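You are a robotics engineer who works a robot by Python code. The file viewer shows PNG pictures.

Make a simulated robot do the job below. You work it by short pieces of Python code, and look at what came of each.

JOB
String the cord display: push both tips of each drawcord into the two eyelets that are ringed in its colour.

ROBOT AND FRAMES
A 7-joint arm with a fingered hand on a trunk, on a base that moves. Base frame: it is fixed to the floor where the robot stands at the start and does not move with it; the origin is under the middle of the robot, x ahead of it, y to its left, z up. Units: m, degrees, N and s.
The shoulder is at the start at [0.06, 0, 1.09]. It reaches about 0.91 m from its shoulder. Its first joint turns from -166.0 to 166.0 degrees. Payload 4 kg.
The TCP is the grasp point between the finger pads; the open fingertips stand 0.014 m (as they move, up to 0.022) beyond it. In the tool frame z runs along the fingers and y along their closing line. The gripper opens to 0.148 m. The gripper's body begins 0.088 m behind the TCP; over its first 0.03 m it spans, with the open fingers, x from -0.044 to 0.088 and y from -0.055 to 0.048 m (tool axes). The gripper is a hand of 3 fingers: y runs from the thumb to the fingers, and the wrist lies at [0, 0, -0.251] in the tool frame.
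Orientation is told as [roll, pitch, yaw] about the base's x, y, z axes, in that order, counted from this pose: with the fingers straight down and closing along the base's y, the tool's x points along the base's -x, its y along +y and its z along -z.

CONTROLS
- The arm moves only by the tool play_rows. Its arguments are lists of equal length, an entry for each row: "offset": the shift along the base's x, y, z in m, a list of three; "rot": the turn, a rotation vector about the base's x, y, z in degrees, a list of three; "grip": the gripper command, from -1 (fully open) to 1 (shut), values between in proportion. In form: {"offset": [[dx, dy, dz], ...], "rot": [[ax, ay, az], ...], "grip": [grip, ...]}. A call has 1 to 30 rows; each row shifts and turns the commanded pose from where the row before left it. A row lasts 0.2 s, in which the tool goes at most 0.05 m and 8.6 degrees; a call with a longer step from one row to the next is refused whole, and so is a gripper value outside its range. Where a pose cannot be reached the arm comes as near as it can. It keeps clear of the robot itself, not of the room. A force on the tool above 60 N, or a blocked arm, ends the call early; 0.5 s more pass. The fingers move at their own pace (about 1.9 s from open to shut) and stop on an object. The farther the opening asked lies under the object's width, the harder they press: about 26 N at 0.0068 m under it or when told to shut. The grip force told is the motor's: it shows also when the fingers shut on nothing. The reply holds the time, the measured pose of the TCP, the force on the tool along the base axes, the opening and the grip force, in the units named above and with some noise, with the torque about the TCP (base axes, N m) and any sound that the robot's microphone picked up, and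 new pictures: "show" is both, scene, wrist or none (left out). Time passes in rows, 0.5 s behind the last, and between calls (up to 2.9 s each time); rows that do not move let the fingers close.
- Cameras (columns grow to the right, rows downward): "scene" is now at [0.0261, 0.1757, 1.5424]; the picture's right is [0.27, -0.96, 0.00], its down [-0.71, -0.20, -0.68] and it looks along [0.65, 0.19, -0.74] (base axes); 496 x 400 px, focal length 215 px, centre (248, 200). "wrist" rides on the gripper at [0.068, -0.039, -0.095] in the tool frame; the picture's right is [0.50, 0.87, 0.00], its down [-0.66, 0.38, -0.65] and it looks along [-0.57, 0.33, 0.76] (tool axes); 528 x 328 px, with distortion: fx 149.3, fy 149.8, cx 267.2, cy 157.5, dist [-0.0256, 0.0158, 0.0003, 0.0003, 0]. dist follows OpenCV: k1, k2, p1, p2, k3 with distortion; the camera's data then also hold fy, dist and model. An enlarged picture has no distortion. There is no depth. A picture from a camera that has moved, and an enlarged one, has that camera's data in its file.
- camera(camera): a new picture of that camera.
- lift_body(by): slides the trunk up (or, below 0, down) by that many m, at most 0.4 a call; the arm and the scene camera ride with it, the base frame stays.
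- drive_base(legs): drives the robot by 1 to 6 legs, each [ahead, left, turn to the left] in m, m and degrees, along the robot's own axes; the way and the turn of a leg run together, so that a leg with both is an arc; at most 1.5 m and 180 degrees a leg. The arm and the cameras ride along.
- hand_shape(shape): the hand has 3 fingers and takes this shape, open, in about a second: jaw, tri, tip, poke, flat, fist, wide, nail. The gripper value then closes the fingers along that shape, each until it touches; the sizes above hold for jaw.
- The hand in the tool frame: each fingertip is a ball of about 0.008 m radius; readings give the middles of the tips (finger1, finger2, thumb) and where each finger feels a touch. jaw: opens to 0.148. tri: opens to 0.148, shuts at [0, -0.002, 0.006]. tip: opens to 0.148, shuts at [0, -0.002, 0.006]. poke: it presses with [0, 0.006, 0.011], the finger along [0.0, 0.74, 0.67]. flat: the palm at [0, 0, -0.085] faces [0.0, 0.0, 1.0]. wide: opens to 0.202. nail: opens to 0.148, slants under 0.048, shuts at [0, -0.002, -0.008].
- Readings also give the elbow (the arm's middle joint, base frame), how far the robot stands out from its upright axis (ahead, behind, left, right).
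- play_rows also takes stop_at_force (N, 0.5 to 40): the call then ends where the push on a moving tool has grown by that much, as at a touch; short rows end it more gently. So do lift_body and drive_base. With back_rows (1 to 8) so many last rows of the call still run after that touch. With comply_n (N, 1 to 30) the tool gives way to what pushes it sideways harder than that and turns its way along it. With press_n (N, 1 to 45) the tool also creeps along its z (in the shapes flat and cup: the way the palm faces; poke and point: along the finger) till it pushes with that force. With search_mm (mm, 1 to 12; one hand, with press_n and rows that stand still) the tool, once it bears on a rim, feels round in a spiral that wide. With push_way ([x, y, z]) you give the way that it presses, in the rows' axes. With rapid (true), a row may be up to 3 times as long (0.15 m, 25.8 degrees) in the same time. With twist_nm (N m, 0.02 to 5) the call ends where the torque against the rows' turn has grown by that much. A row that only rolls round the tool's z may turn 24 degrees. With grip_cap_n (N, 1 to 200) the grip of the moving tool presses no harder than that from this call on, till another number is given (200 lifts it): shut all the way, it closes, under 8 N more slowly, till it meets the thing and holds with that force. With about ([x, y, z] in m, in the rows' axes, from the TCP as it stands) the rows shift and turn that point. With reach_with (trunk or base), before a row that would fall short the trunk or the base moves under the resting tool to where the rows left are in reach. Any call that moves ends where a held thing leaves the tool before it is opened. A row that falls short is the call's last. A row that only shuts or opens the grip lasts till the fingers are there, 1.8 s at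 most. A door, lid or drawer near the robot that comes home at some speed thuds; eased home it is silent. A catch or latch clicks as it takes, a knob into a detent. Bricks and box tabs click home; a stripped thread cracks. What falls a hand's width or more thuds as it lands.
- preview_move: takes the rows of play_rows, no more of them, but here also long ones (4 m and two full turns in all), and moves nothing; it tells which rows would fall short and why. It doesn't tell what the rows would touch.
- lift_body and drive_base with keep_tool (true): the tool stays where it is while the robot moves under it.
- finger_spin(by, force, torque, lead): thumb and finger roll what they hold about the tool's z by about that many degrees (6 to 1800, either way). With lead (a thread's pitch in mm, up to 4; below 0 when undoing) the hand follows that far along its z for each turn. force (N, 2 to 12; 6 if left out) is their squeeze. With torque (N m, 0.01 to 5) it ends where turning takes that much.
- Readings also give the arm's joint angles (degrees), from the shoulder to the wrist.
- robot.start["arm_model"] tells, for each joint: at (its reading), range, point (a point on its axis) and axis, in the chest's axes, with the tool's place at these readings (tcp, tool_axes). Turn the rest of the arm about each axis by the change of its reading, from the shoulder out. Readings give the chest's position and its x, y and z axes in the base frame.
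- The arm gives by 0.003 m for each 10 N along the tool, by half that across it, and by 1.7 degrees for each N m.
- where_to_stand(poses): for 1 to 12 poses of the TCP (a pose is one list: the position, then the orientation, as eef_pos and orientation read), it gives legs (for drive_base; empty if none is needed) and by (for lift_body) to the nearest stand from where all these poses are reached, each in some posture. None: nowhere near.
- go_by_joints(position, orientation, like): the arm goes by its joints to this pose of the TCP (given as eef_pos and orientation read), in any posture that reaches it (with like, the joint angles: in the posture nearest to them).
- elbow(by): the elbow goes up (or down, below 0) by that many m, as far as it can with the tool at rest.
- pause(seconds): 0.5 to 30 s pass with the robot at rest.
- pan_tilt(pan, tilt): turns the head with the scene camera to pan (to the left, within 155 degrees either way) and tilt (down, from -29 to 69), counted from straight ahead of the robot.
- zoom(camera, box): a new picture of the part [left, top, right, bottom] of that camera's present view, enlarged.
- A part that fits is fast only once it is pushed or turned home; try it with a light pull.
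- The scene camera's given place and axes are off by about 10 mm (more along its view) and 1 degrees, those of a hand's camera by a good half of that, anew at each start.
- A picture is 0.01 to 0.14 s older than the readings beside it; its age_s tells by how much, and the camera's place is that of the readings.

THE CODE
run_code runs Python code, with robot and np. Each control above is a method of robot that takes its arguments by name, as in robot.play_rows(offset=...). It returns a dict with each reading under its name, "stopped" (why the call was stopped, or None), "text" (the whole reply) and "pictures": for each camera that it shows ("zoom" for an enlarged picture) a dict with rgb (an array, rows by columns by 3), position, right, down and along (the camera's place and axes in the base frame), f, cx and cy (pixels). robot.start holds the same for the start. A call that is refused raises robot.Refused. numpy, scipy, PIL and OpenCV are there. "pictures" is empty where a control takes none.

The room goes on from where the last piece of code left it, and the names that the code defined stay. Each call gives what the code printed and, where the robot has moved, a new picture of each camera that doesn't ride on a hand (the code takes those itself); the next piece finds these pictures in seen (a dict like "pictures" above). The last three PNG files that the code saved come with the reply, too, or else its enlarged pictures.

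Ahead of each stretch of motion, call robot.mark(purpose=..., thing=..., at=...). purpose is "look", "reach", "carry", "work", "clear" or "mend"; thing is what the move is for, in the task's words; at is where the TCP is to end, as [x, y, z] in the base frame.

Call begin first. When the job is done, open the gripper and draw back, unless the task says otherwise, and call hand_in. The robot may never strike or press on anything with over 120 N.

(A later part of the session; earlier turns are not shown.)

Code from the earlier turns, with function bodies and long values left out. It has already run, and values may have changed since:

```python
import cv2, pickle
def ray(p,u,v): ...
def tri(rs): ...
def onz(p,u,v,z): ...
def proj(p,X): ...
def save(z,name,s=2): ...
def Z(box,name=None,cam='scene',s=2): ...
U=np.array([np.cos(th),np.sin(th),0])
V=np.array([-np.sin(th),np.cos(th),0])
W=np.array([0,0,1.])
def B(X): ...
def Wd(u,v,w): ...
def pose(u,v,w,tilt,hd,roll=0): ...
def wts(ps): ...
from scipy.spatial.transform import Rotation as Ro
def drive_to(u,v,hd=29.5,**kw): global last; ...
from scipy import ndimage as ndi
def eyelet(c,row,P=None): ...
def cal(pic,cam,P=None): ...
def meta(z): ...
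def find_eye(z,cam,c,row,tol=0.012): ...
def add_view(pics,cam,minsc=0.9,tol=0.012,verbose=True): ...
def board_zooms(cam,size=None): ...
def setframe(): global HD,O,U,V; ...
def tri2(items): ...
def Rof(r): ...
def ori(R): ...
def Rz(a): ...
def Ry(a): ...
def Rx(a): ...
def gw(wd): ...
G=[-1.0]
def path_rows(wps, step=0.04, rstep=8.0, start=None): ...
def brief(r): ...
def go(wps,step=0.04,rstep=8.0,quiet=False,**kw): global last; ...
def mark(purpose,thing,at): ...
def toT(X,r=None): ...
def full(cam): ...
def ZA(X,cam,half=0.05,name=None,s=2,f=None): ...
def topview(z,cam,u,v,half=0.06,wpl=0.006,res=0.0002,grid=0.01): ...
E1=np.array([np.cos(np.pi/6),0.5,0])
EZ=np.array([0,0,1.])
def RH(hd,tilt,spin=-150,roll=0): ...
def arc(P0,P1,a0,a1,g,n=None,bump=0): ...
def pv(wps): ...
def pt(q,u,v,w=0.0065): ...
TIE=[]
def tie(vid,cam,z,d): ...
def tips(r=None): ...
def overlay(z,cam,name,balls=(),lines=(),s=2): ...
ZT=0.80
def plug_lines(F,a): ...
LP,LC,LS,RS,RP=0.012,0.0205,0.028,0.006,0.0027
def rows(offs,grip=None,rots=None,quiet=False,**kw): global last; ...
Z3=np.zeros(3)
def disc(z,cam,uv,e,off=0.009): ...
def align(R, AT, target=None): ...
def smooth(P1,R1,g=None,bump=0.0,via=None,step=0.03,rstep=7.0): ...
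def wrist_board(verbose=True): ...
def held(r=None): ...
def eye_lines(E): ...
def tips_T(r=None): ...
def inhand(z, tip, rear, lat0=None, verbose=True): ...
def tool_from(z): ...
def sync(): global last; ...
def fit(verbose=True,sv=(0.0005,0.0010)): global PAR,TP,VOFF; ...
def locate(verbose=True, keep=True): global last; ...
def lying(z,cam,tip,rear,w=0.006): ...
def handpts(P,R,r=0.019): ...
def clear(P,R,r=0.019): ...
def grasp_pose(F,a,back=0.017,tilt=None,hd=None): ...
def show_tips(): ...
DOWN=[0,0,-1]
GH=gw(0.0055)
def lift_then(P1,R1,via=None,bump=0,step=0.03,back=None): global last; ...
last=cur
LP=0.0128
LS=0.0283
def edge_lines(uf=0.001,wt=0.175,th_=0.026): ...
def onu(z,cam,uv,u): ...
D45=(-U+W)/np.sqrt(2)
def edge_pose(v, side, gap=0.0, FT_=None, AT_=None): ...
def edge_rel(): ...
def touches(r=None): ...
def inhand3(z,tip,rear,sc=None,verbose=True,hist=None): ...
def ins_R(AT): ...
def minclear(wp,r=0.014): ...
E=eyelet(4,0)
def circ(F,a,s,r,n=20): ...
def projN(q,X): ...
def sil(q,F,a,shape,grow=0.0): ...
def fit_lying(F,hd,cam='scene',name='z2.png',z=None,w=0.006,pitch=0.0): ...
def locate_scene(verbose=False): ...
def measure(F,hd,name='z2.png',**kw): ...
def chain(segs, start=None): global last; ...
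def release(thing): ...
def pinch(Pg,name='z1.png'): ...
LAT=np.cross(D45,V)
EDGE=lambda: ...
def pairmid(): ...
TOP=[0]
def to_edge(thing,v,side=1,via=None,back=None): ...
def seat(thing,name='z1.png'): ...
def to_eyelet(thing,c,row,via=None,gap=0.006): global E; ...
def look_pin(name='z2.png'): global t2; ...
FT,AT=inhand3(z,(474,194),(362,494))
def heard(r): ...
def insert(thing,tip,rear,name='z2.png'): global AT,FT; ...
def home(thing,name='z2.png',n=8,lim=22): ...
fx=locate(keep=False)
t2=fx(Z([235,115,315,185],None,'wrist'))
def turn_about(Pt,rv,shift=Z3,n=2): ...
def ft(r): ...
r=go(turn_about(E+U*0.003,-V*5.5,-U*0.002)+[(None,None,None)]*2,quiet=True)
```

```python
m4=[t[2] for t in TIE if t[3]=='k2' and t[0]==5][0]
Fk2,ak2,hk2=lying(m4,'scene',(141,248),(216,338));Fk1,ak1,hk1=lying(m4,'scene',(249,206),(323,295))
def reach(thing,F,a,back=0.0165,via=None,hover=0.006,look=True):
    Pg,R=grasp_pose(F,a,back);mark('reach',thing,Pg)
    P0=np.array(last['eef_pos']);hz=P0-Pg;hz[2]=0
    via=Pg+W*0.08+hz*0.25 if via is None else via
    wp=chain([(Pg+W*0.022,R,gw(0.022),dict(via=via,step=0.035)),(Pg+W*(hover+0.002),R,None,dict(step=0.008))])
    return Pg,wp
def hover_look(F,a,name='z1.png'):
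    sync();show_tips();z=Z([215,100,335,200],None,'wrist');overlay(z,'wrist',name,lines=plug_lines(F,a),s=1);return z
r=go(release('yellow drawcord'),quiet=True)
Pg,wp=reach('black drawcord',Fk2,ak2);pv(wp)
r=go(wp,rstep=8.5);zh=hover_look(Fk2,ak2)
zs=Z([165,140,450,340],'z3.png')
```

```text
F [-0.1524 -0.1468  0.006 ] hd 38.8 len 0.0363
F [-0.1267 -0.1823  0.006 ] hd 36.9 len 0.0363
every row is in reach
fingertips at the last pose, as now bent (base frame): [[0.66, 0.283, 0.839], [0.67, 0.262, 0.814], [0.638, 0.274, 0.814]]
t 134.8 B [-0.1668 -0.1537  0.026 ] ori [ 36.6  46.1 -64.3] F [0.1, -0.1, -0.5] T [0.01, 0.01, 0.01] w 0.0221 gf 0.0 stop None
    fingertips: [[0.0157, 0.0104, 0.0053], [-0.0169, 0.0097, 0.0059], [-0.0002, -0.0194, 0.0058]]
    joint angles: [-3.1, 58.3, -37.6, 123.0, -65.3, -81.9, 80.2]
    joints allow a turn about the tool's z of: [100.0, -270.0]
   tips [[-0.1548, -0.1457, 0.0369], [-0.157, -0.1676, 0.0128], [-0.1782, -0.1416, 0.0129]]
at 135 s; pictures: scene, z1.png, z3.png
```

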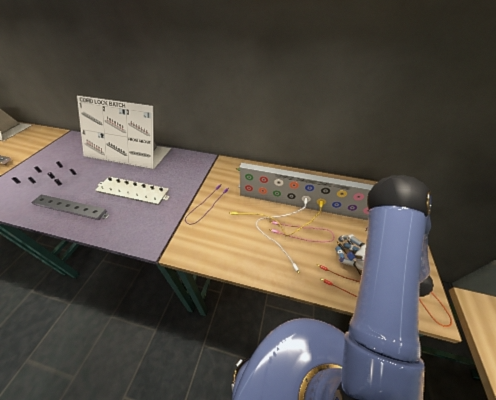

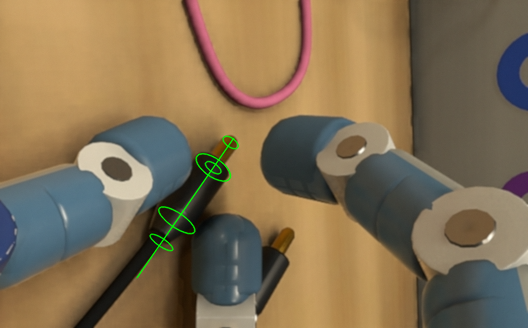

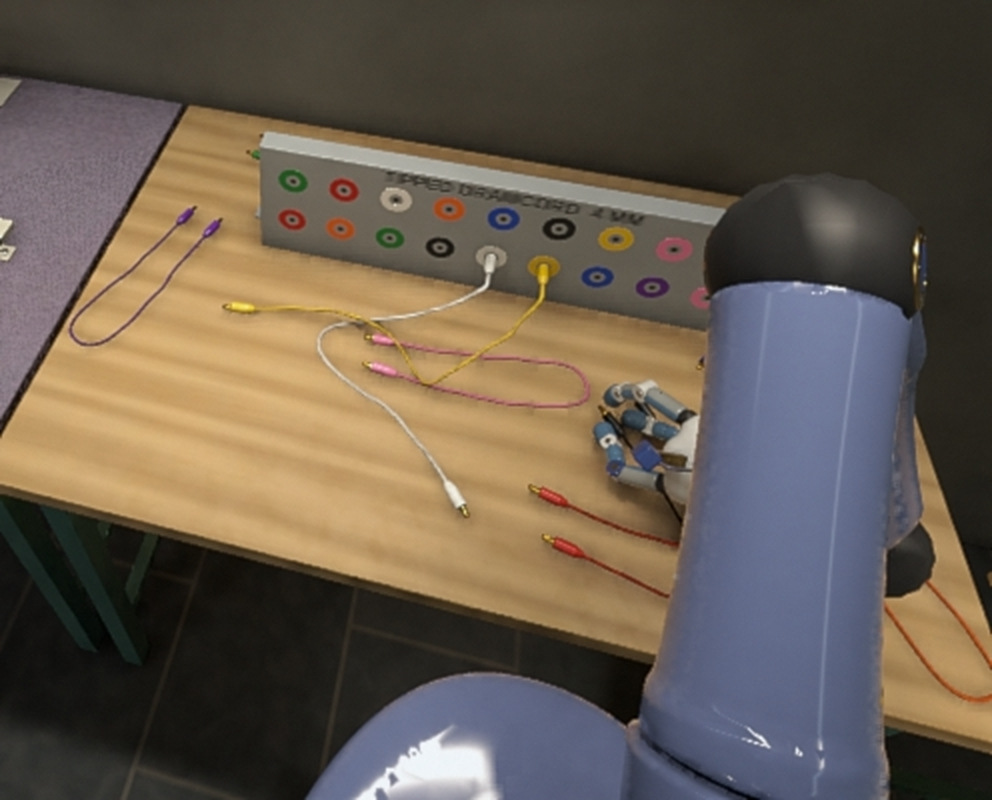

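```python
def pinch(Pg,name='z1.png'):
    sync();d=Pg+W*0.0005-np.array(last['eef_pos'])
    rows([d],gw(0.019),quiet=True)
    g=G[0]
    r=rows([Z3]*7,[g,g,g,GH,GH,GH,GH],press_n=3.2,push_way=DOWN,grip_cap_n=6,quiet=True)
    for k in range(3):
        T=tips_T();tc=touches();ii=[i for i in range(3) if i!=TOP[0]];dist=np.linalg.norm(T[ii[0]]-T[ii[1]]);h=B(pairmid())[2]
        inner=[tc[i] is not None and (tc[i]-T[i])@(T[j]-T[i])/dist>0.0025 for i,j in(ii,ii[::-1])]
        print('pinch dist',round(dist,4),'h',round(h,4),inner,'top touch',tc[TOP[0]] is not None,'gf',r['grip_force'],'Fz',r['wrist_force'][2])
        if all(inner) or k==2: break
        r=rows([Z3]*2,press_n=2,push_way=DOWN,quiet=True)
    if name: z=Z([235,115,315,185],None,'wrist');save(z,name,1)
    sync()
    return all(inner) and h<0.0112 and dist>0.0205
def seat(thing,name='z1.png'):
    sync();b=pairmid()-EDGE();lat=b@LAT;up=b@D45;T=tips_T();ii=[i for i in range(3) if i!=TOP[0]]
    print('edge lat,up',round(lat,4),round(up,4),'dist',round(np.linalg.norm(T[ii[0]]-T[ii[1]]),4))
    mark('work',thing,np.array(last['eef_pos'])-D45*up)
    n=int(np.ceil((up-0.0075)/0.003))
    r=rows([-LAT*lat]+[-D45*(up-0.0075)/n]*n,quiet=True)
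    if r['stopped']: brief(r);return False
    sync();b=pairmid()-EDGE();lat=b@LAT;up=b@D45;f=np.array(r['wrist_force'])@D45;print('touch lat,up',round(lat,4),round(up,4),'F',round(f,1))
    dl=-LAT*lat*0.7/4;st=-D45*(up+0.0005+max(f,0)*0*0.0003)/4+dl
    gs=[gw(0.012)]*5 if f>1.2 else [GH,GH]+[gw(0.012)]*3
    r=rows([st]*4+[Z3],gs,quiet=True);sync();edge_rel();print('   F',r['wrist_force'],r['stopped'])
    r=rows([Z3,Z3,D45*0.005,D45*0.012],1.0,grip_cap_n=12,quiet=True);print('seated',r['fingertips'],r.get('touch'),r['grip_force'],r['stopped'])
    if name: z=Z([235,115,315,185],None,'wrist');save(z,name,1)
    return all(t is not None for t in touches())
def AT_of(pitch,yaw=2.0):
    n=np.cross(E1,EZ);p,y=np.radians(pitch),np.radians(yaw);return np.cos(y)*(np.cos(p)*E1+np.sin(p)*EZ)+np.sin(y)*n
def ins_R(AT,bias=2.5):
    up=E1-AT*(E1@AT);up/=np.linalg.norm(up)
    return Ro.from_rotvec(-V*bias,degrees=True).as_matrix()@np.array([U,np.cross(W,U),W]).T@np.array([AT,np.cross(up,AT),up])
def take(thing,Pg,v_edge,c,row,via=None,back=None,via2=None,skip_pinch=False):
    global FT,AT
    if not skip_pinch and not pinch(Pg): return 'pinch'
    wp,Pe=to_edge(thing,v_edge,via=via,back=back)
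    r=go(wp+[(None,None,None)],rstep=8.5,grip_cap_n=2.2,quiet=True);print('at edge',r['t'],r['joint angles'],r['stopped'],r['grip_force'])
    if r['stopped']: return 'carry'
    if not seat(thing): return 'seat'
    FT=np.array([0.005,-0.0003,0.0207]);AT=AT_of(73)
    r=go(to_eyelet(thing,c,row,via=via2),rstep=8.5,quiet=True);print('at eyelet',r['t'],r['joint angles'],r['stopped'],r['grip_force'])
    look_pin();return 'ok'
def insert(thing,tip,rear,name='z2.png'):
    global FT,AT
    FT,AT=inhand3(t2,tip,rear)
    F,a=held();print('off',((B(F+LP*a)-B(E))*1000).round(1),'hd',round(np.degrees(np.arctan2(a@V,a@U)),1),'pitch',round(np.degrees(np.arcsin(a[2])),1))
    Ri=ins_R(AT);ang=np.degrees(Ro.from_matrix(Ri@Rof(last).T).magnitude())
    Ri=Ri if ang>1.5 else Rof(last);Pi=E-U*0.0022-Ri@(FT+LP*AT)
    mark('work',thing,E-Ri@FT)
    go([(Pi,Ri,None),(None,None,None)],quiet=True)
    fx=locate(keep=False,verbose=False);F,a=held();d=E-(F+LP*a);gap=d@U;d-=U*gap;print('off',((B(F+LP*a)-B(E))*1000).round(1))
    r=rows([d+U*(gap-0.001)]+[U*0.00175]*4,stop_at_force=5,quiet=True);print('stage1',ft(r),r['stopped'])
    if r['stopped']:
        fx=locate(keep=False,verbose=False);z=fx(Z([235,115,315,185],None,'wrist'));overlay(z,'wrist',name,lines=plug_lines(E,U));return False
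    return home(thing,name,n=7,lim=17)
def home(thing,name='z2.png',n=7,lim=17):
    r=rows([U*0.002]*n+[Z3],stop_at_force=lim,grip_cap_n=16,quiet=True);f=np.array(r['wrist_force'])@U;h=heard(r)
    print('home',ft(r),h,bool(r['stopped']),'gf',r['grip_force'])
    ok=any('snap' in x for x in h)
    if ok:
        back=np.clip((-f+3)/1950,0.003,0.012)
        r=rows([-U*back/3]*3+[Z3]*2,quiet=True);print('pull',round(np.array(r['mean force'])@U,1),heard(r),r['stopped'])
    fx=locate(keep=False,verbose=False);z=fx(Z([235,115,315,185],None,'wrist'));overlay(z,'wrist',name,lines=plug_lines(E,U)[:3],s=1)
    F,a=held();print('virtual depth',round((F+LP*a-E)@U,4))
    return ok
print(take('black drawcord',Pg,0.03,3,0))
```

```text
pinch dist 0.0224 h 0.0103 [np.True_, np.True_] top touch False gf 5.9 Fz 2.6
at edge 140.6 [-17.2, 53.0, -38.1, 88.6, -75.6, -82.9, 61.1] None 2.6
edge lat,up -0.0028 0.0154 dist 0.024
touch lat,up 0.0029 0.0098 F 2.0
   edge rel (v,lat,up) [[0.0403, -0.0014, 0.0178], [0.0286, -0.013, -0.0001], [0.0293, 0.0115, -0.0007]]
   F [-3.9, -4.8, 8.3] None
seated [[0.0121, 0.0083, 0.0052], [-0.0087, 0.0063, 0.0064], [-0.0006, -0.0109, 0.0051]] [[0.0066, 0.006, 0.0067], [-0.0044, 0.0029, 0.0049], [0.0013, -0.0055, 0.0046]] 8.0 None
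at eyelet 148.0 [-27.8, 56.9, -1.7, 114.1, 28.7, -66.7, 55.8] None 8.7
ok
at 149 s; pictures: scene, z1.png, z2.png
```

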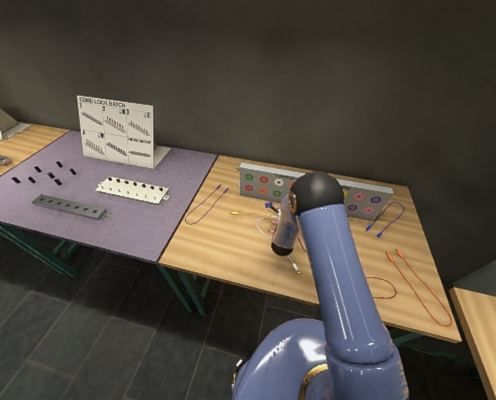

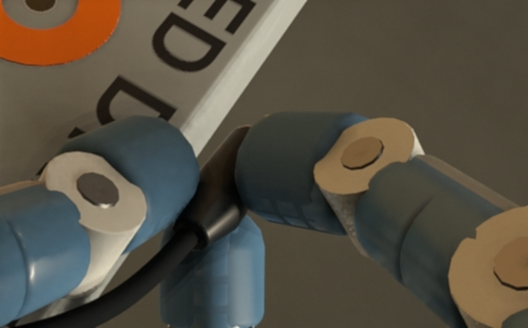

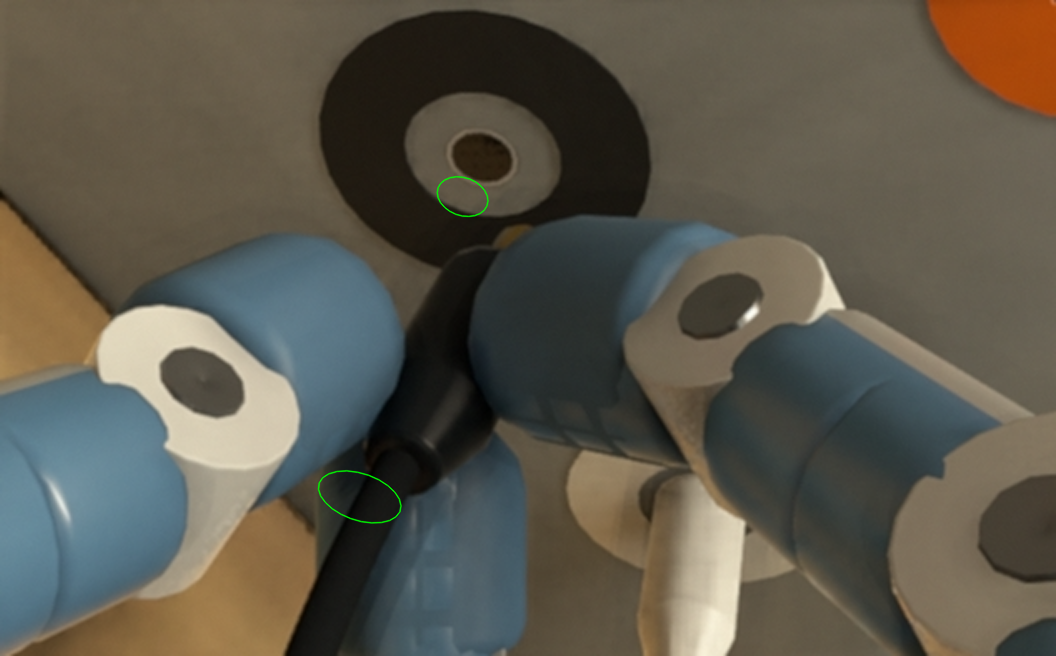

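```python
print(last['fingertips'],last['touch'])
FT,AT=inhand3(t2,(517,247),(402,465))
z=t2.copy();z['rgb']=(255*(t2['rgb']/255.)**0.55).astype(np.uint8)
overlay(z,'wrist','z2.png',lines=plug_lines(*held()));
F,a=held();print('off',((B(F+LP*a)-B(E))*1000).round(1),'hd',round(np.degrees(np.arctan2(a@V,a@U)),1),'pitch',round(np.degrees(np.arcsin(a[2])),1))
Ri=ins_R(AT);print(clear(E-Ri@FT,Ri,0.013))
```

```text
[[0.0128, 0.0071, 0.006], [-0.009, 0.0058, 0.005], [-0.0006, -0.0109, 0.0051]] [[0.0069, 0.0046, 0.0072], [-0.0039, 0.003, 0.0045], [0.0009, -0.0049, 0.0048]]
FT [0.0037 0.0067 0.0228] AT [0.104 0.288 0.952] pitch 76.2 yaw -11.4 tips [[-0.0149, 0.0013, 0.0119], [-0.0185, -0.0094, -0.0069], [-0.0223, 0.0089, -0.0079]] res [-0.   0.2 -0.4  0.1 -0.2 -0.1  0.5  0.6]
off [-2.5 -9.2  0.5] hd -13.2 pitch -0.6
{'f1tip': np.float64(0.005), 'f2tip': np.float64(0.007), 'thtip': np.float64(0.012), 'f1dip': np.float64(0.017)}
at 149 s; pictures: z2.png
```

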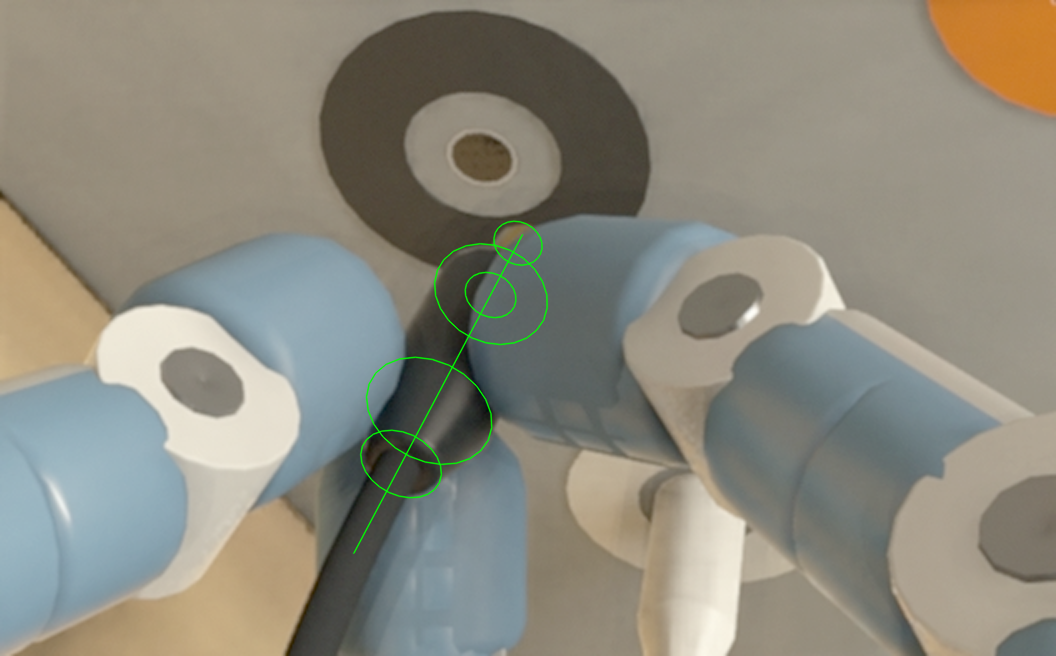

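```python
print(insert('black drawcord',(517,247),(402,465)))
zs=Z([165,140,450,340],'z3.png')
```

```text
FT [0.0037 0.0067 0.0228] AT [0.104 0.288 0.952] pitch 76.2 yaw -11.4 tips [[-0.0149, 0.0013, 0.0119], [-0.0185, -0.0094, -0.0069], [-0.0223, 0.0089, -0.0079]] res [-0.   0.2 -0.4  0.1 -0.2 -0.1  0.5  0.6]
off [-2.5 -9.2  0.5] hd -13.2 pitch -0.6
off [-0.6 -2.7  1.1]
stage1 (array([-3.3, -0.3,  1.8]), array([ 0.02, -0.01,  0.01])) None
home (array([-7.4, -1.1,  1.1]), array([-0.01, -0.03, -0.03])) [] True gf 16.0
virtual depth 0.0043
False
at 155 s; pictures: scene, z2.png, z3.png
```

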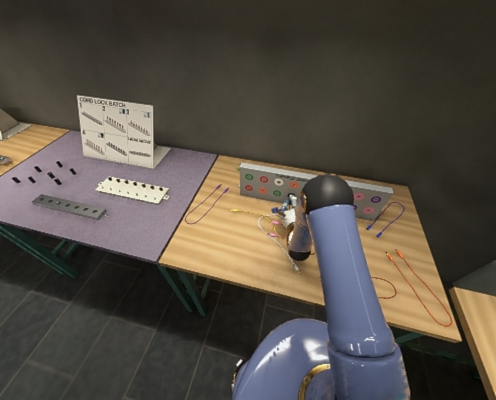

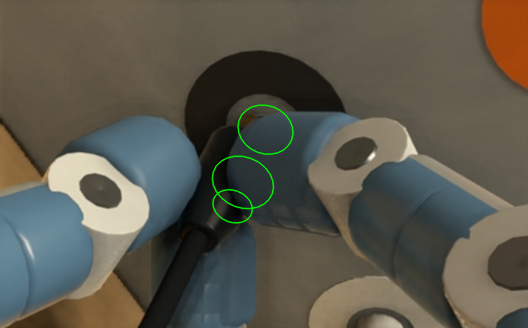

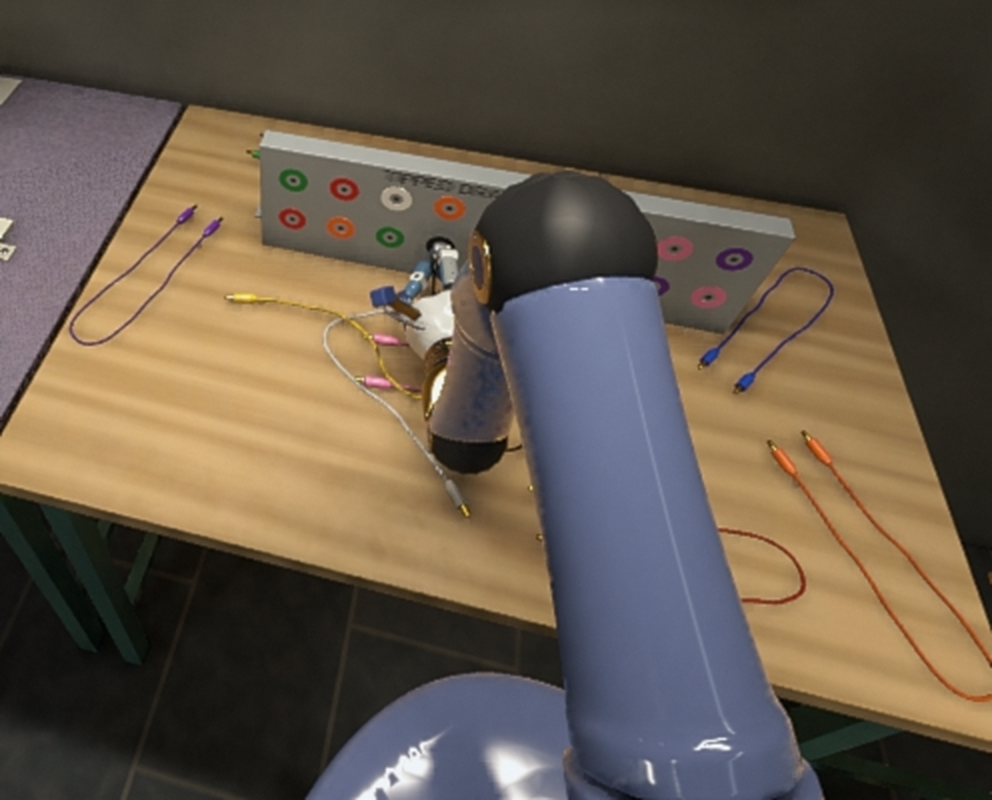

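```python
brief(last)
fx=locate(keep=False);t2=fx(Z([240,125,300,175],None,'wrist'))
z=t2.copy();z['rgb']=(255*(t2['rgb']/255.)**0.55).astype(np.uint8)
overlay(z,'wrist','z2.png',lines=plug_lines(E-U*0.010,U)+eye_lines(E));save(z,'z1.png')
t5=ZA(E-U*0.02,'scene',0.04,'z3.png',s=1)
```

```text
t 153.8 B [-0.0324  0.0627  0.0561] ori [ 67.9  60.7 -67. ] F [-5.8, -4.7, 1.1] T [0.01, -0.03, -0.03] w 0.0101 gf 16.0 stop stopped in row 7: the force on the tool changed by as much as was asked; the commanded pose now lies on the row's line, as far along as the tool got
    fingertips: [[0.0108, 0.0056, 0.005], [-0.0084, 0.0031, 0.0042], [-0.0006, -0.0109, 0.0051]]
    touch: [[0.0068, 0.0033, 0.0058], [-0.0042, 0.0018, 0.0034], [-0.0001, -0.006, 0.004]]
    joint angles: [-22.9, 60.0, -5.3, 114.9, 6.6, -73.6, 66.6]
    joints allow a turn about the tool's z of: [200.0, -330.0]
    stopped in row 7: the force on the tool changed by as much as was asked; the commanded pose now lies on the row's line, as far along as the tool got
locate [(2, 0), (2, 1), (3, 1), (4, 1)] shift [ 0.5 -1.3  0.1] [ 0.02 -0.01 -0.07] rms 0.18
at 155 s; pictures: z2.png, z1.png, z3.png
```

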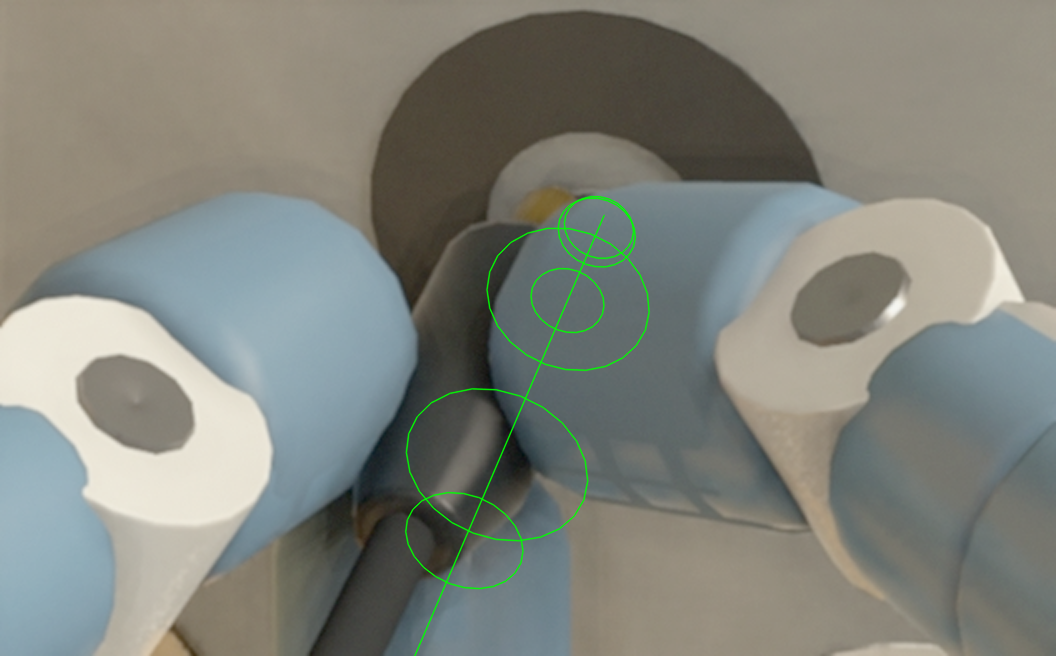

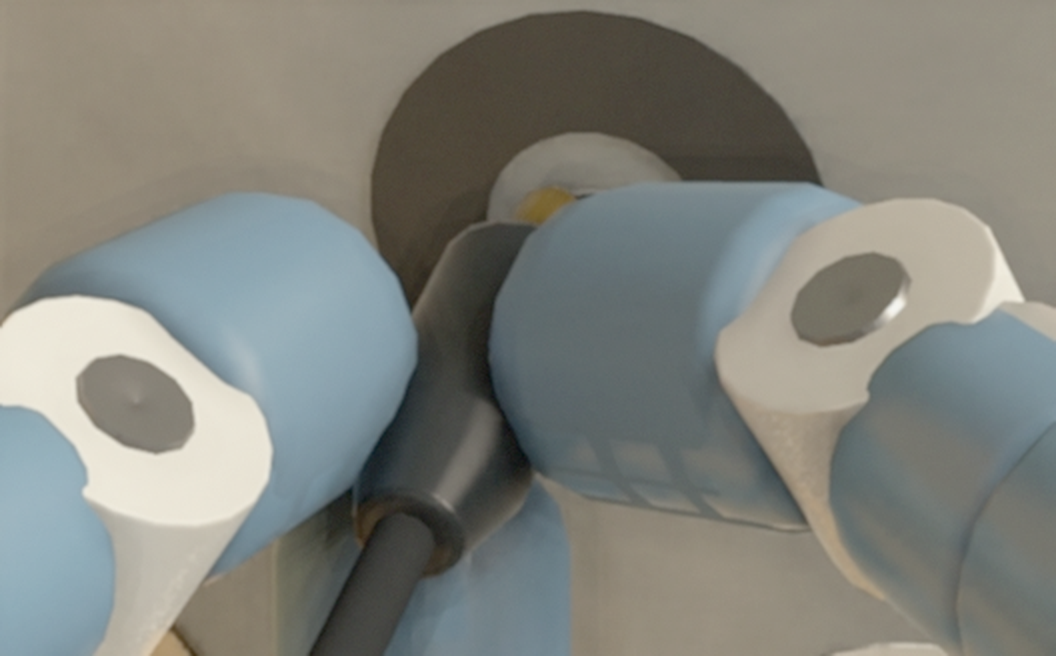

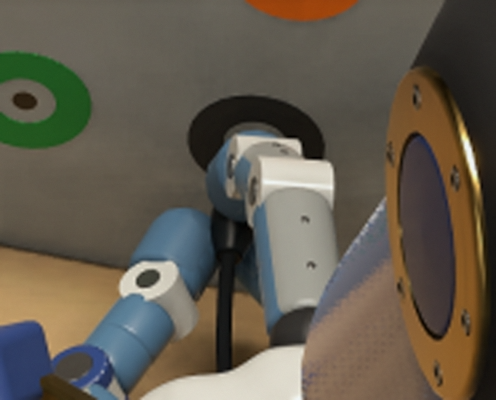

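```python
mark('mend','black drawcord',np.array(last['eef_pos'])-U*0.005)
r=rows([-U*0.005,-U*0.004,Z3],quiet=True);print(ft(r),r['grip_force'],r['fingertips'],r['touch'])
def look_pin(name='z2.png',gam=1.0):
    global t2
    fx=locate(keep=False,verbose=False);t2=fx(Z([235,115,315,185],None,'wrist'))
    z=t2.copy();z['rgb']=(255*(t2['rgb']/255.)**gam).astype(np.uint8)
    overlay(z,'wrist',name,lines=[L for i,L in enumerate(plug_lines(*held())) if i in(2,4)]);return t2
look_pin(gam=0.6);F,a=held();print((B(F+LP*a)-B(E))*1000)
```

```text
(array([-0.5, -0.8, -0.9]), array([-0.01, -0.  ,  0.02])) 10.8 [[0.0101, 0.0077, 0.0049], [-0.0091, 0.0044, 0.0051], [-0.0006, -0.0109, 0.0051]] [[0.0071, 0.0037, 0.0051], [-0.0042, 0.0023, 0.005], [0.0013, -0.0066, 0.0038]]
[-1.55654189  1.22194987  0.15173925]
at 155 s; pictures: scene, z2.png
```

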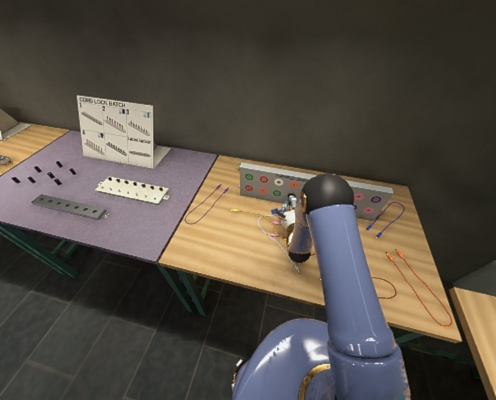

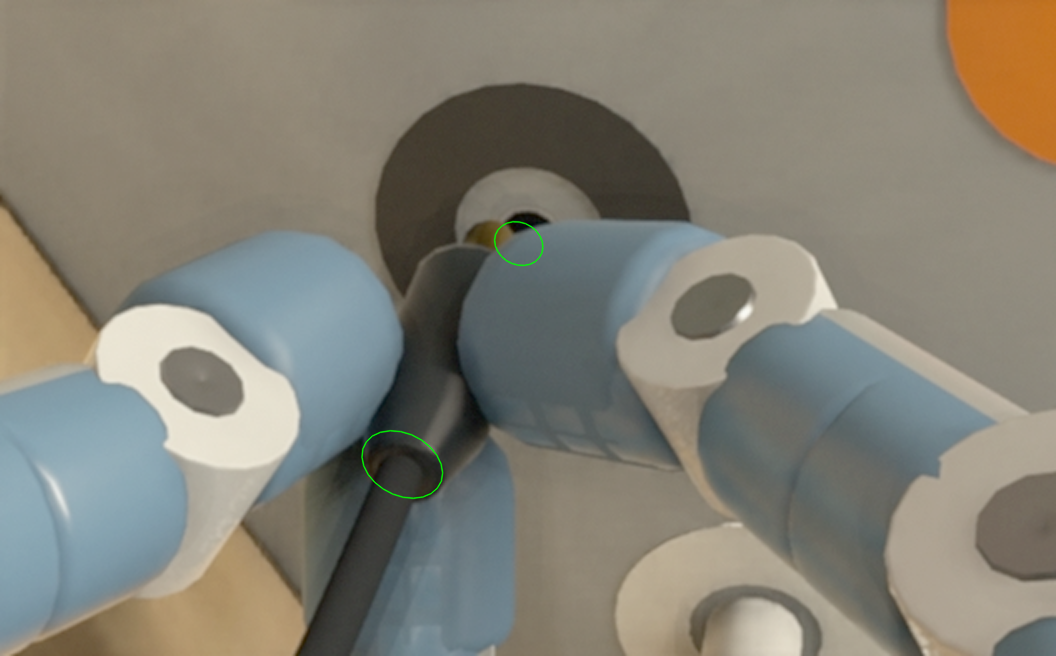

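```python
def hullmask(q,X,shape):
    h=cv2.convexHull(np.round((projN(q,X)-0.5)*16).astype(np.int32));m=np.zeros(shape,np.uint8);cv2.fillConvexPoly(m,h,255,cv2.LINE_8,4);return m>0
def finger_px(rgb):
    hsv=cv2.cvtColor(rgb,cv2.COLOR_RGB2HSV);return (hsv[...,0]>92)&(hsv[...,0]<108)&(hsv[...,1]>45)&(hsv[...,2]>25)
def track(z0,z1,tip,rear,F_T,A_T):
    P0,R_=tool_from(z0);q=cal(z0,'wrist');F=P0+R_@F_T;a=R_@A_T;sh=z0['rgb'].shape[:2]
    fing=ndi.binary_dilation(ndi.binary_opening(finger_px(z0['rgb']),iterations=1),iterations=3)
    mt=hullmask(q,np.vstack([circ(F,a,0,RP*0.85),circ(F,a,LP-RP,RP*0.85),circ(F,a,LP-0.0012,RP*0.5)]),sh)|hullmask(q,np.vstack([circ(F,a,-0.0005,RS*0.9),circ(F,a,-0.006,RS*0.9)]),sh)
    mr=hullmask(q,np.vstack([circ(F,a,-LC,RS*0.95),circ(F,a,-LS,0.0037),]),sh)|hullmask(q,np.vstack([circ(F,a,-LS,0.002),circ(F,a,-LS-0.004,0.002)]),sh)
    out=[]
    for m,p in((mt,tip),(mr,rear)):
        m=m&~fing;ys,xs=np.nonzero(m);y0,y1,x0,x1=ys.min(),ys.max()+1,xs.min(),xs.max()+1;S=22
        T=z0['rgb'][y0:y1,x0:x1].astype(np.float32);M=np.repeat(m[y0:y1,x0:x1,None],3,2).astype(np.float32)
        I=cv2.copyMakeBorder(z1['rgb'],S,S,S,S,cv2.BORDER_REPLICATE)[y0:y1+2*S,x0:x1+2*S].astype(np.float32)
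        res=cv2.matchTemplate(I,T,cv2.TM_CCORR_NORMED,mask=M);j,i=np.unravel_index(np.nan_to_num(res).argmax(),res.shape)
        out.append((p[0]+2*(i-S),p[1]+2*(j-S)))
    return out
def ins_R(AT,bias=2.0):
    up=E1-AT*(E1@AT);up/=np.linalg.norm(up)
    R_=np.array([U,np.cross(W,U),W]).T@np.array([AT,np.cross(up,AT),up]);el=-np.degrees(np.arcsin(R_[2,2]))
    bias=np.clip((el-6)*0.25,0,3.0)
    if E[2]-ZT<0.09: bias=min(bias,el-2.5)
    return Ro.from_rotvec(-V*bias,degrees=True).as_matrix()@R_
def offs():
    F,a=held();return 'off %s hd %.1f pitch %.1f'%(((B(F+LP*a)-B(E))*1000).round(1),np.degrees(np.arctan2(a@V,a@U)),np.degrees(np.arcsin(a[2])))
def insert(thing,tip,rear,name='z2.png'):
    global FT,AT
    z0=t2;h0=last
    FT,AT=inhand3(z0,tip,rear);print(offs())
    Ri=ins_R(AT);ang=np.degrees(Ro.from_matrix(Ri@Rof(last).T).magnitude())
    Ri=Ri if ang>1.5 else Rof(last);Pi=E-U*(0.003 if ang<6 else 0.0045)-Ri@(FT+LP*AT)
    mark('work',thing,E-Ri@FT)
    go([(Pi,Ri,None),(None,None,None)],quiet=True)
    fx=locate(keep=False,verbose=False);z1=fx(Z([235,115,315,185],None,'wrist'))
    tp,rr=track(z0,z1,tip,rear,FT,AT);print('tracked',tp,rr)
    FT,AT=inhand3(z1,tp,rr,verbose=False,hist=[h0,last]);print(offs())
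    overlay(z1,'wrist','z1.png',lines=[L for i,L in enumerate(plug_lines(*held())) if i in(2,4)],s=1)
    if np.hypot(tp[0]-tip[0],tp[1]-tip[1])>24: print('large shift');look_pin();return False
    F,a=held();d=E-(F+LP*a);gap=d@U;d-=U*gap
    r=rows([d+U*max(gap-0.002,0)]+([Z3] if np.linalg.norm(d)>0.0012 else [])+[U*0.002]*4,stop_at_force=4.5,quiet=True);print('stage1',ft(r),r['stopped'])
    if r['stopped'] or ft(r)[0][0]<-2.8:
        look_pin();return False
    return home(thing,name,n=7,lim=17)
print(insert('black drawcord',(490,243),(402,468)))
```

```text
FT [0.0028 0.0047 0.0228] AT [0.07  0.22  0.973] pitch 80.1 yaw -8.9 tips [[-0.0163, -0.0015, 0.0108], [-0.0182, -0.0086, -0.0073], [-0.0209, 0.0087, -0.0076]] res [ 0.  -0.7 -0.   0.3 -0.7  1.   0.7  1.9]
off [-2.1  3.1 -2.3] hd 2.2 pitch -1.1
tracked (np.int64(490), np.int64(243)) (np.int64(404), np.int64(466))
off [-3.6 -0.2 -0.2] hd 0.2 pitch 0.4
stage1 (array([-0.7, -0.2, -0.1]), array([-0.02, -0.03, -0.04])) stopped in row 5: the force on the tool changed by as much as was asked; the commanded pose now lies on the row's line, as far along as the tool got
False
at 158 s; pictures: scene, z1.png, z2.png
```

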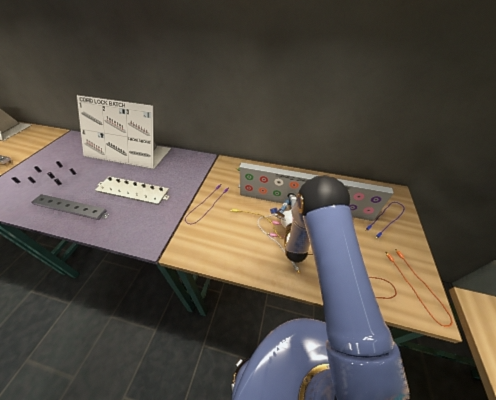

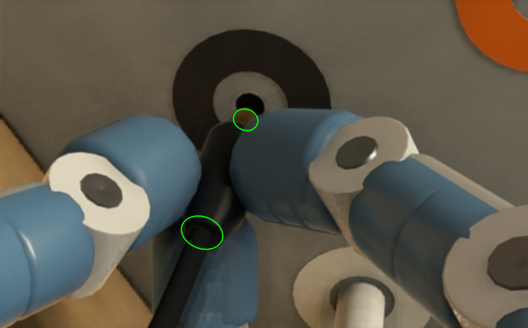

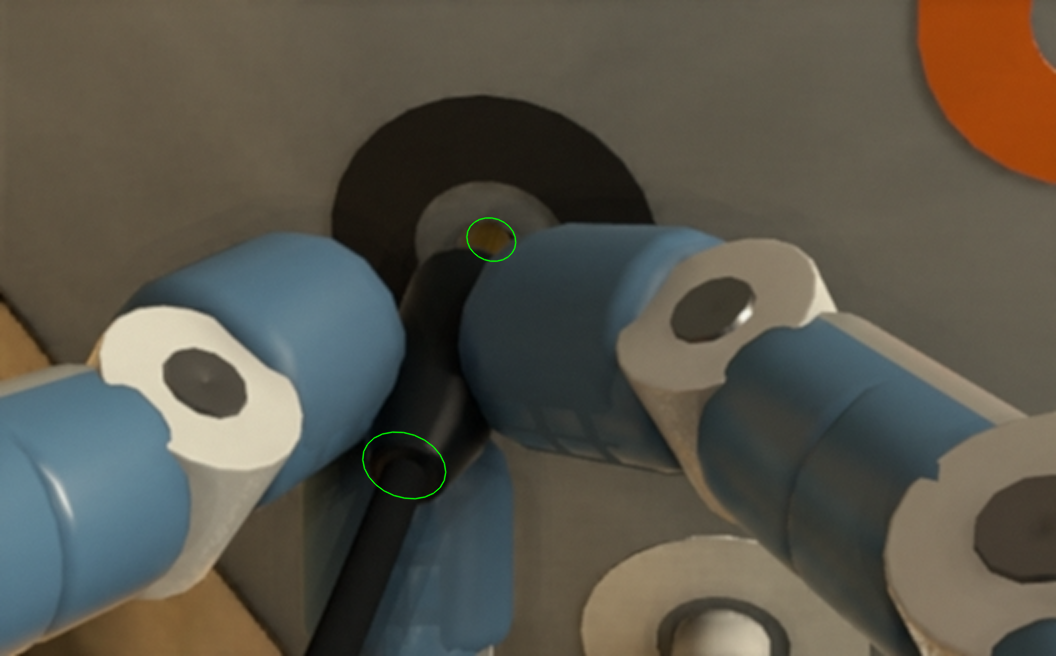

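```python
print(offs(),onu(t2,'wrist',(490,240),-0.001)-B(E))
r=rows([U*0.0015]*4,stop_at_force=7,quiet=True);print(ft(r),r['stopped']);look_pin(gam=0.6);print(offs())
```

```text
off [ 3.6  0.7 -0.1] hd 0.2 pitch 0.4 [-0.001       0.00185383  0.00093601]
(array([-3. , -1.3,  0.7]), array([ 0.04, -0.01, -0.05])) None
off [ 8.3  0.4 -0.3] hd 0.1 pitch 0.5
at 159 s; pictures: scene, z2.png
```

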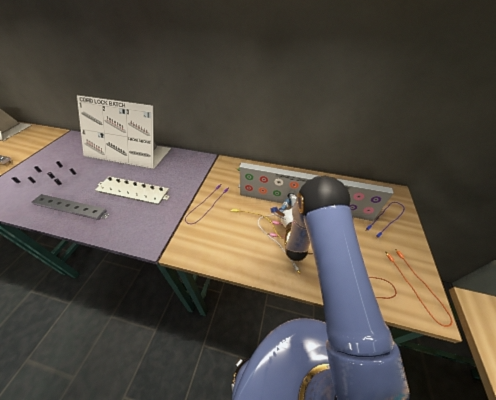

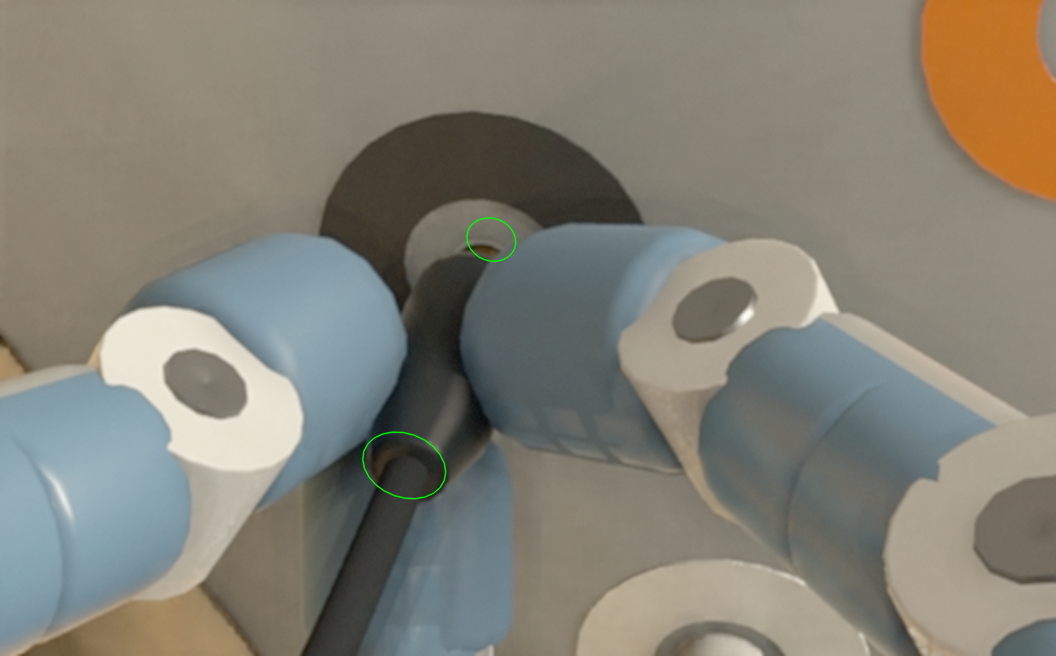

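```python
print(home('black drawcord',n=6,lim=15))
zs=Z([165,140,450,340],'z3.png')
```

```text
home (array([-11. ,  -1.8,   0.5]), array([ 0.02, -0.01, -0.04])) ['heard: snap'] False gf 16.2
pull 2.9 [] None
virtual depth 0.0148
True
at 162 s; pictures: scene, z2.png, z3.png
```

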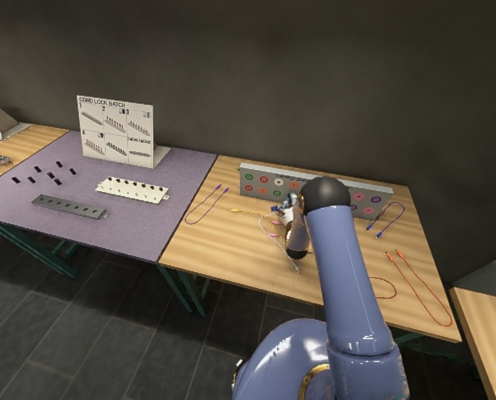

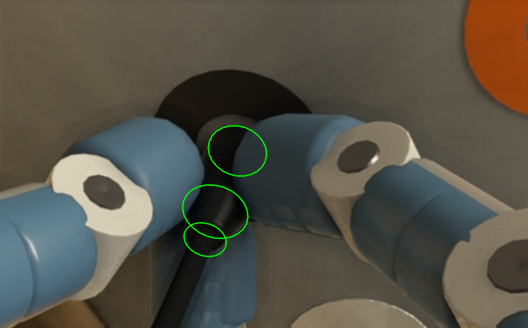

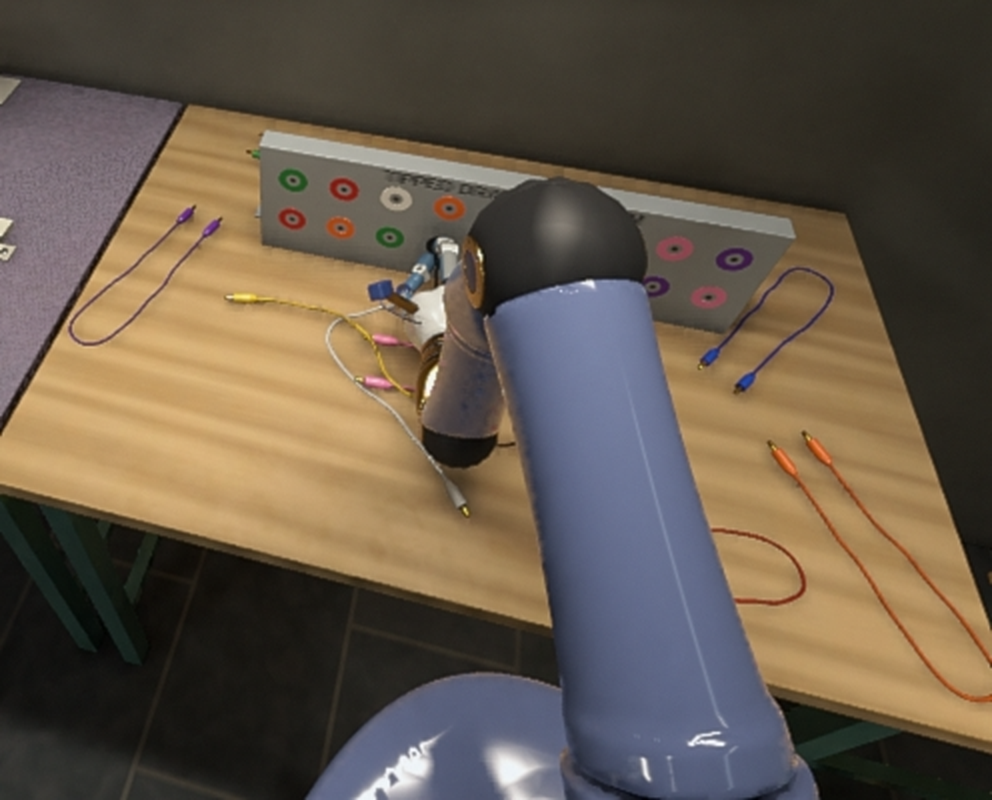

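```python
def insert(thing,tip,rear,name='z2.png'):
    global FT,AT
    z0=t2;h0=last
    FT,AT=inhand3(z0,tip,rear);print(offs())
    Ri=ins_R(AT);ang=np.degrees(Ro.from_matrix(Ri@Rof(last).T).magnitude())
    Ri=Ri if ang>1.5 else Rof(last);Pi=E-U*(0.003 if ang<6 else 0.0045)-Ri@(FT+LP*AT)
    mark('work',thing,E-Ri@FT)
    go([(Pi,Ri,None),(None,None,None)],quiet=True)
    fx=locate(keep=False,verbose=False);z1=fx(Z([235,115,315,185],None,'wrist'))
    tp,rr=track(z0,z1,tip,rear,FT,AT);print('tracked',np.array([tp,rr]).tolist())
    FT,AT=inhand3(z1,tp,rr,verbose=False,hist=[h0,last]);print(offs())
    overlay(z1,'wrist','z1.png',lines=[L for i,L in enumerate(plug_lines(*held())) if i in(2,4)],s=1)
    if np.hypot(tp[0]-tip[0],tp[1]-tip[1])>24: print('large shift');look_pin();return False
    F,a=held();d=E-(F+LP*a);gap=d@U;d-=U*gap
    r=rows([d+U*max(gap-0.002,0)]+([Z3] if np.linalg.norm(d)>0.0012 else [])+[U*0.002]*5,stop_at_force=7,quiet=True)
    locate(keep=False,verbose=False);F,a=held();dep=(F+LP*a-E)@U;print('stage1',ft(r),bool(r['stopped']),offs())
    if dep<0.0052: look_pin();return False
    return home(thing,name,n=6,lim=16)
r=go(release('black drawcord'),quiet=True)
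Pg,R=grasp_pose(Fk1,ak1,0.015);Ph=Pg+W*0.075-ak1*0.03
mark('reach','black drawcord',Pg)
r=go(smooth(Ph,R,gw(0.022),bump=0.015,step=0.035),rstep=8.5,quiet=True)
w=sync();save(w,'z1.png',1)
zs=Z([165,140,450,340],'z3.png')
```

```text
at 167 s; pictures: scene, z1.png, z3.png
```

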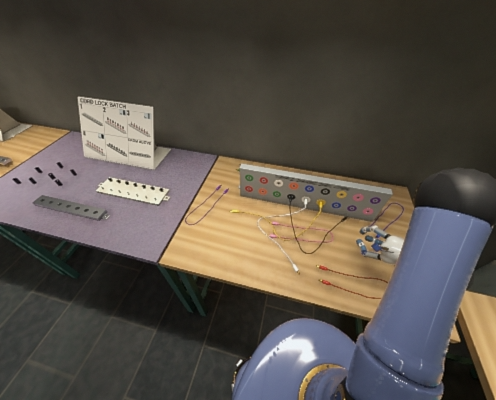

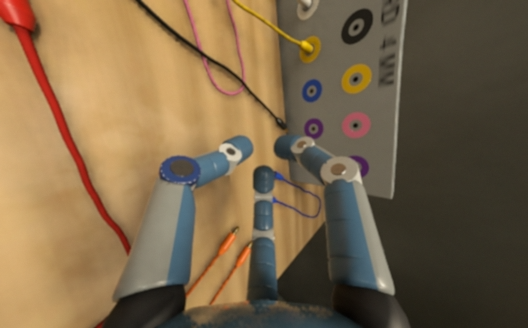

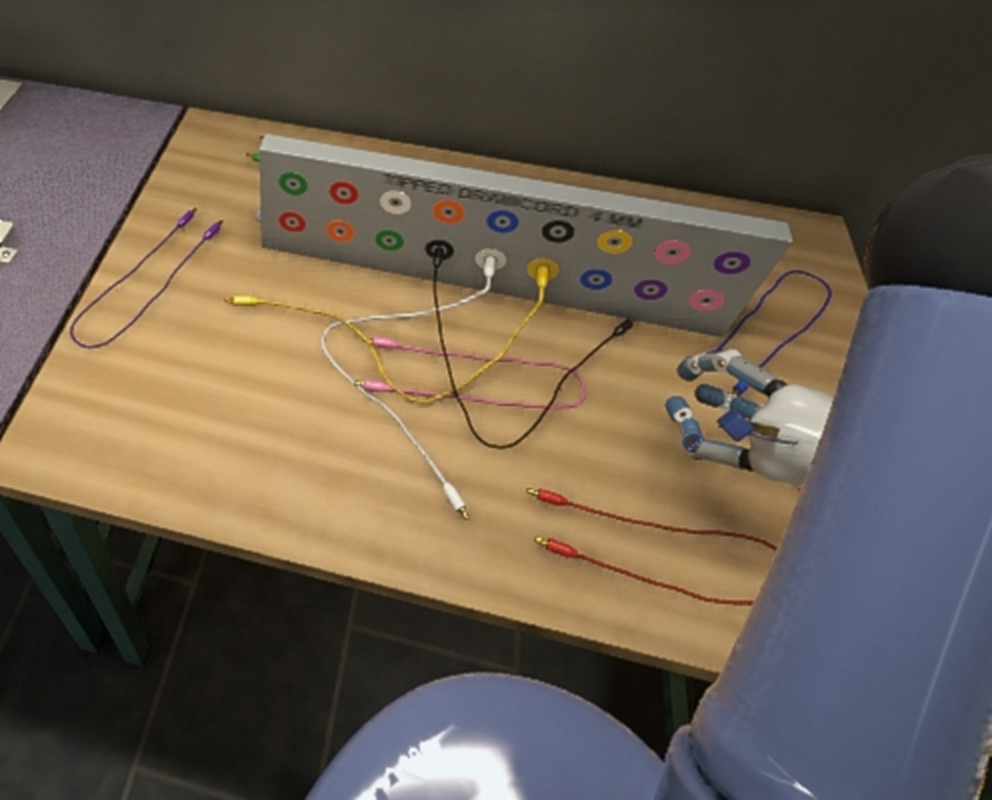

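```python
INS=[(4,0),(5,0),(3,0)]
def clear(P,R,r=0.019,n=4,skip=None):
    o={}
    for k,(X,rad) in handpts(P,R,r).items():
        b=B(X);d=np.linalg.norm(np.maximum(0,np.maximum(np.array([0.001,-0.289,-1])-b,b-np.array([0.029,0.289,0.170]))))-rad
        o[k]=round(float(d),3)
        for c,row in INS:
            if (c,row)==skip: continue
            e=B(eyelet(c,row));e[0]=np.clip(b[0],-0.032,0);dd=np.linalg.norm(b-e)-rad-0.006
            if dd<0.03:o[k+'-%d%d'%(c,row)]=round(float(dd),3)
    return dict(sorted(o.items(),key=lambda x:x[1])[:n])
F,a,hd=lying(zs,'scene',(634,319),(616,333))
Fk1,ak1,hk1=measure(F,hd)
Pg,R=grasp_pose(Fk1,ak1,0.0155);print(clear(Pg,R))
```

```text
F [-0.0094 -0.1788  0.006 ] hd -38.7 len 0.0357
lying [-0.0109 -0.1788  0.006 ] hd -36.9
{'f1tip': 0.002, 'f1dip': 0.004, 'thtip': 0.005, 'thdip': 0.01}
at 167 s; pictures: z2.png
```

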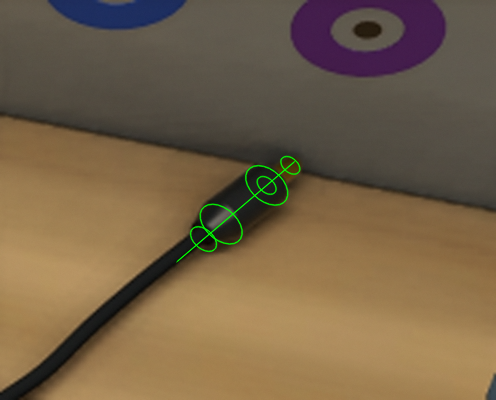

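```python
Pg,R=grasp_pose(Fk1,ak1,0.016,hd=-35);mark('reach','black drawcord',Pg)
wp=chain([(Pg+W*0.022-U*0.012,R,gw(0.021),dict(via=Pg+W*0.07-U*0.05,step=0.035)),(Pg+W*0.008-U*0.002,R,None,dict(step=0.008))])
pv(wp);print(minclear(wp,0.018)[-4:])
r=go(wp,rstep=8.5,quiet=True);zh=hover_look(Fk1,ak1);print(r['joint angles'],r['stopped'])
```

```text
every row is in reach
fingertips at the last pose, as now bent (base frame): [[0.799, 0.323, 0.841], [0.781, 0.306, 0.817], [0.784, 0.34, 0.817]]
[('f1tip', 0.014), ('f1tip', 0.011), ('f1tip', 0.008), ('f1tip', 0.004)]
   tips [[-0.0144, -0.1838, 0.0405], [-0.0372, -0.1886, 0.017], [-0.0194, -0.1615, 0.0168]]
[-38.8, 64.4, -40.9, 106.3, 37.6, -19.1, 83.6] None
at 171 s; pictures: scene, z1.png
```

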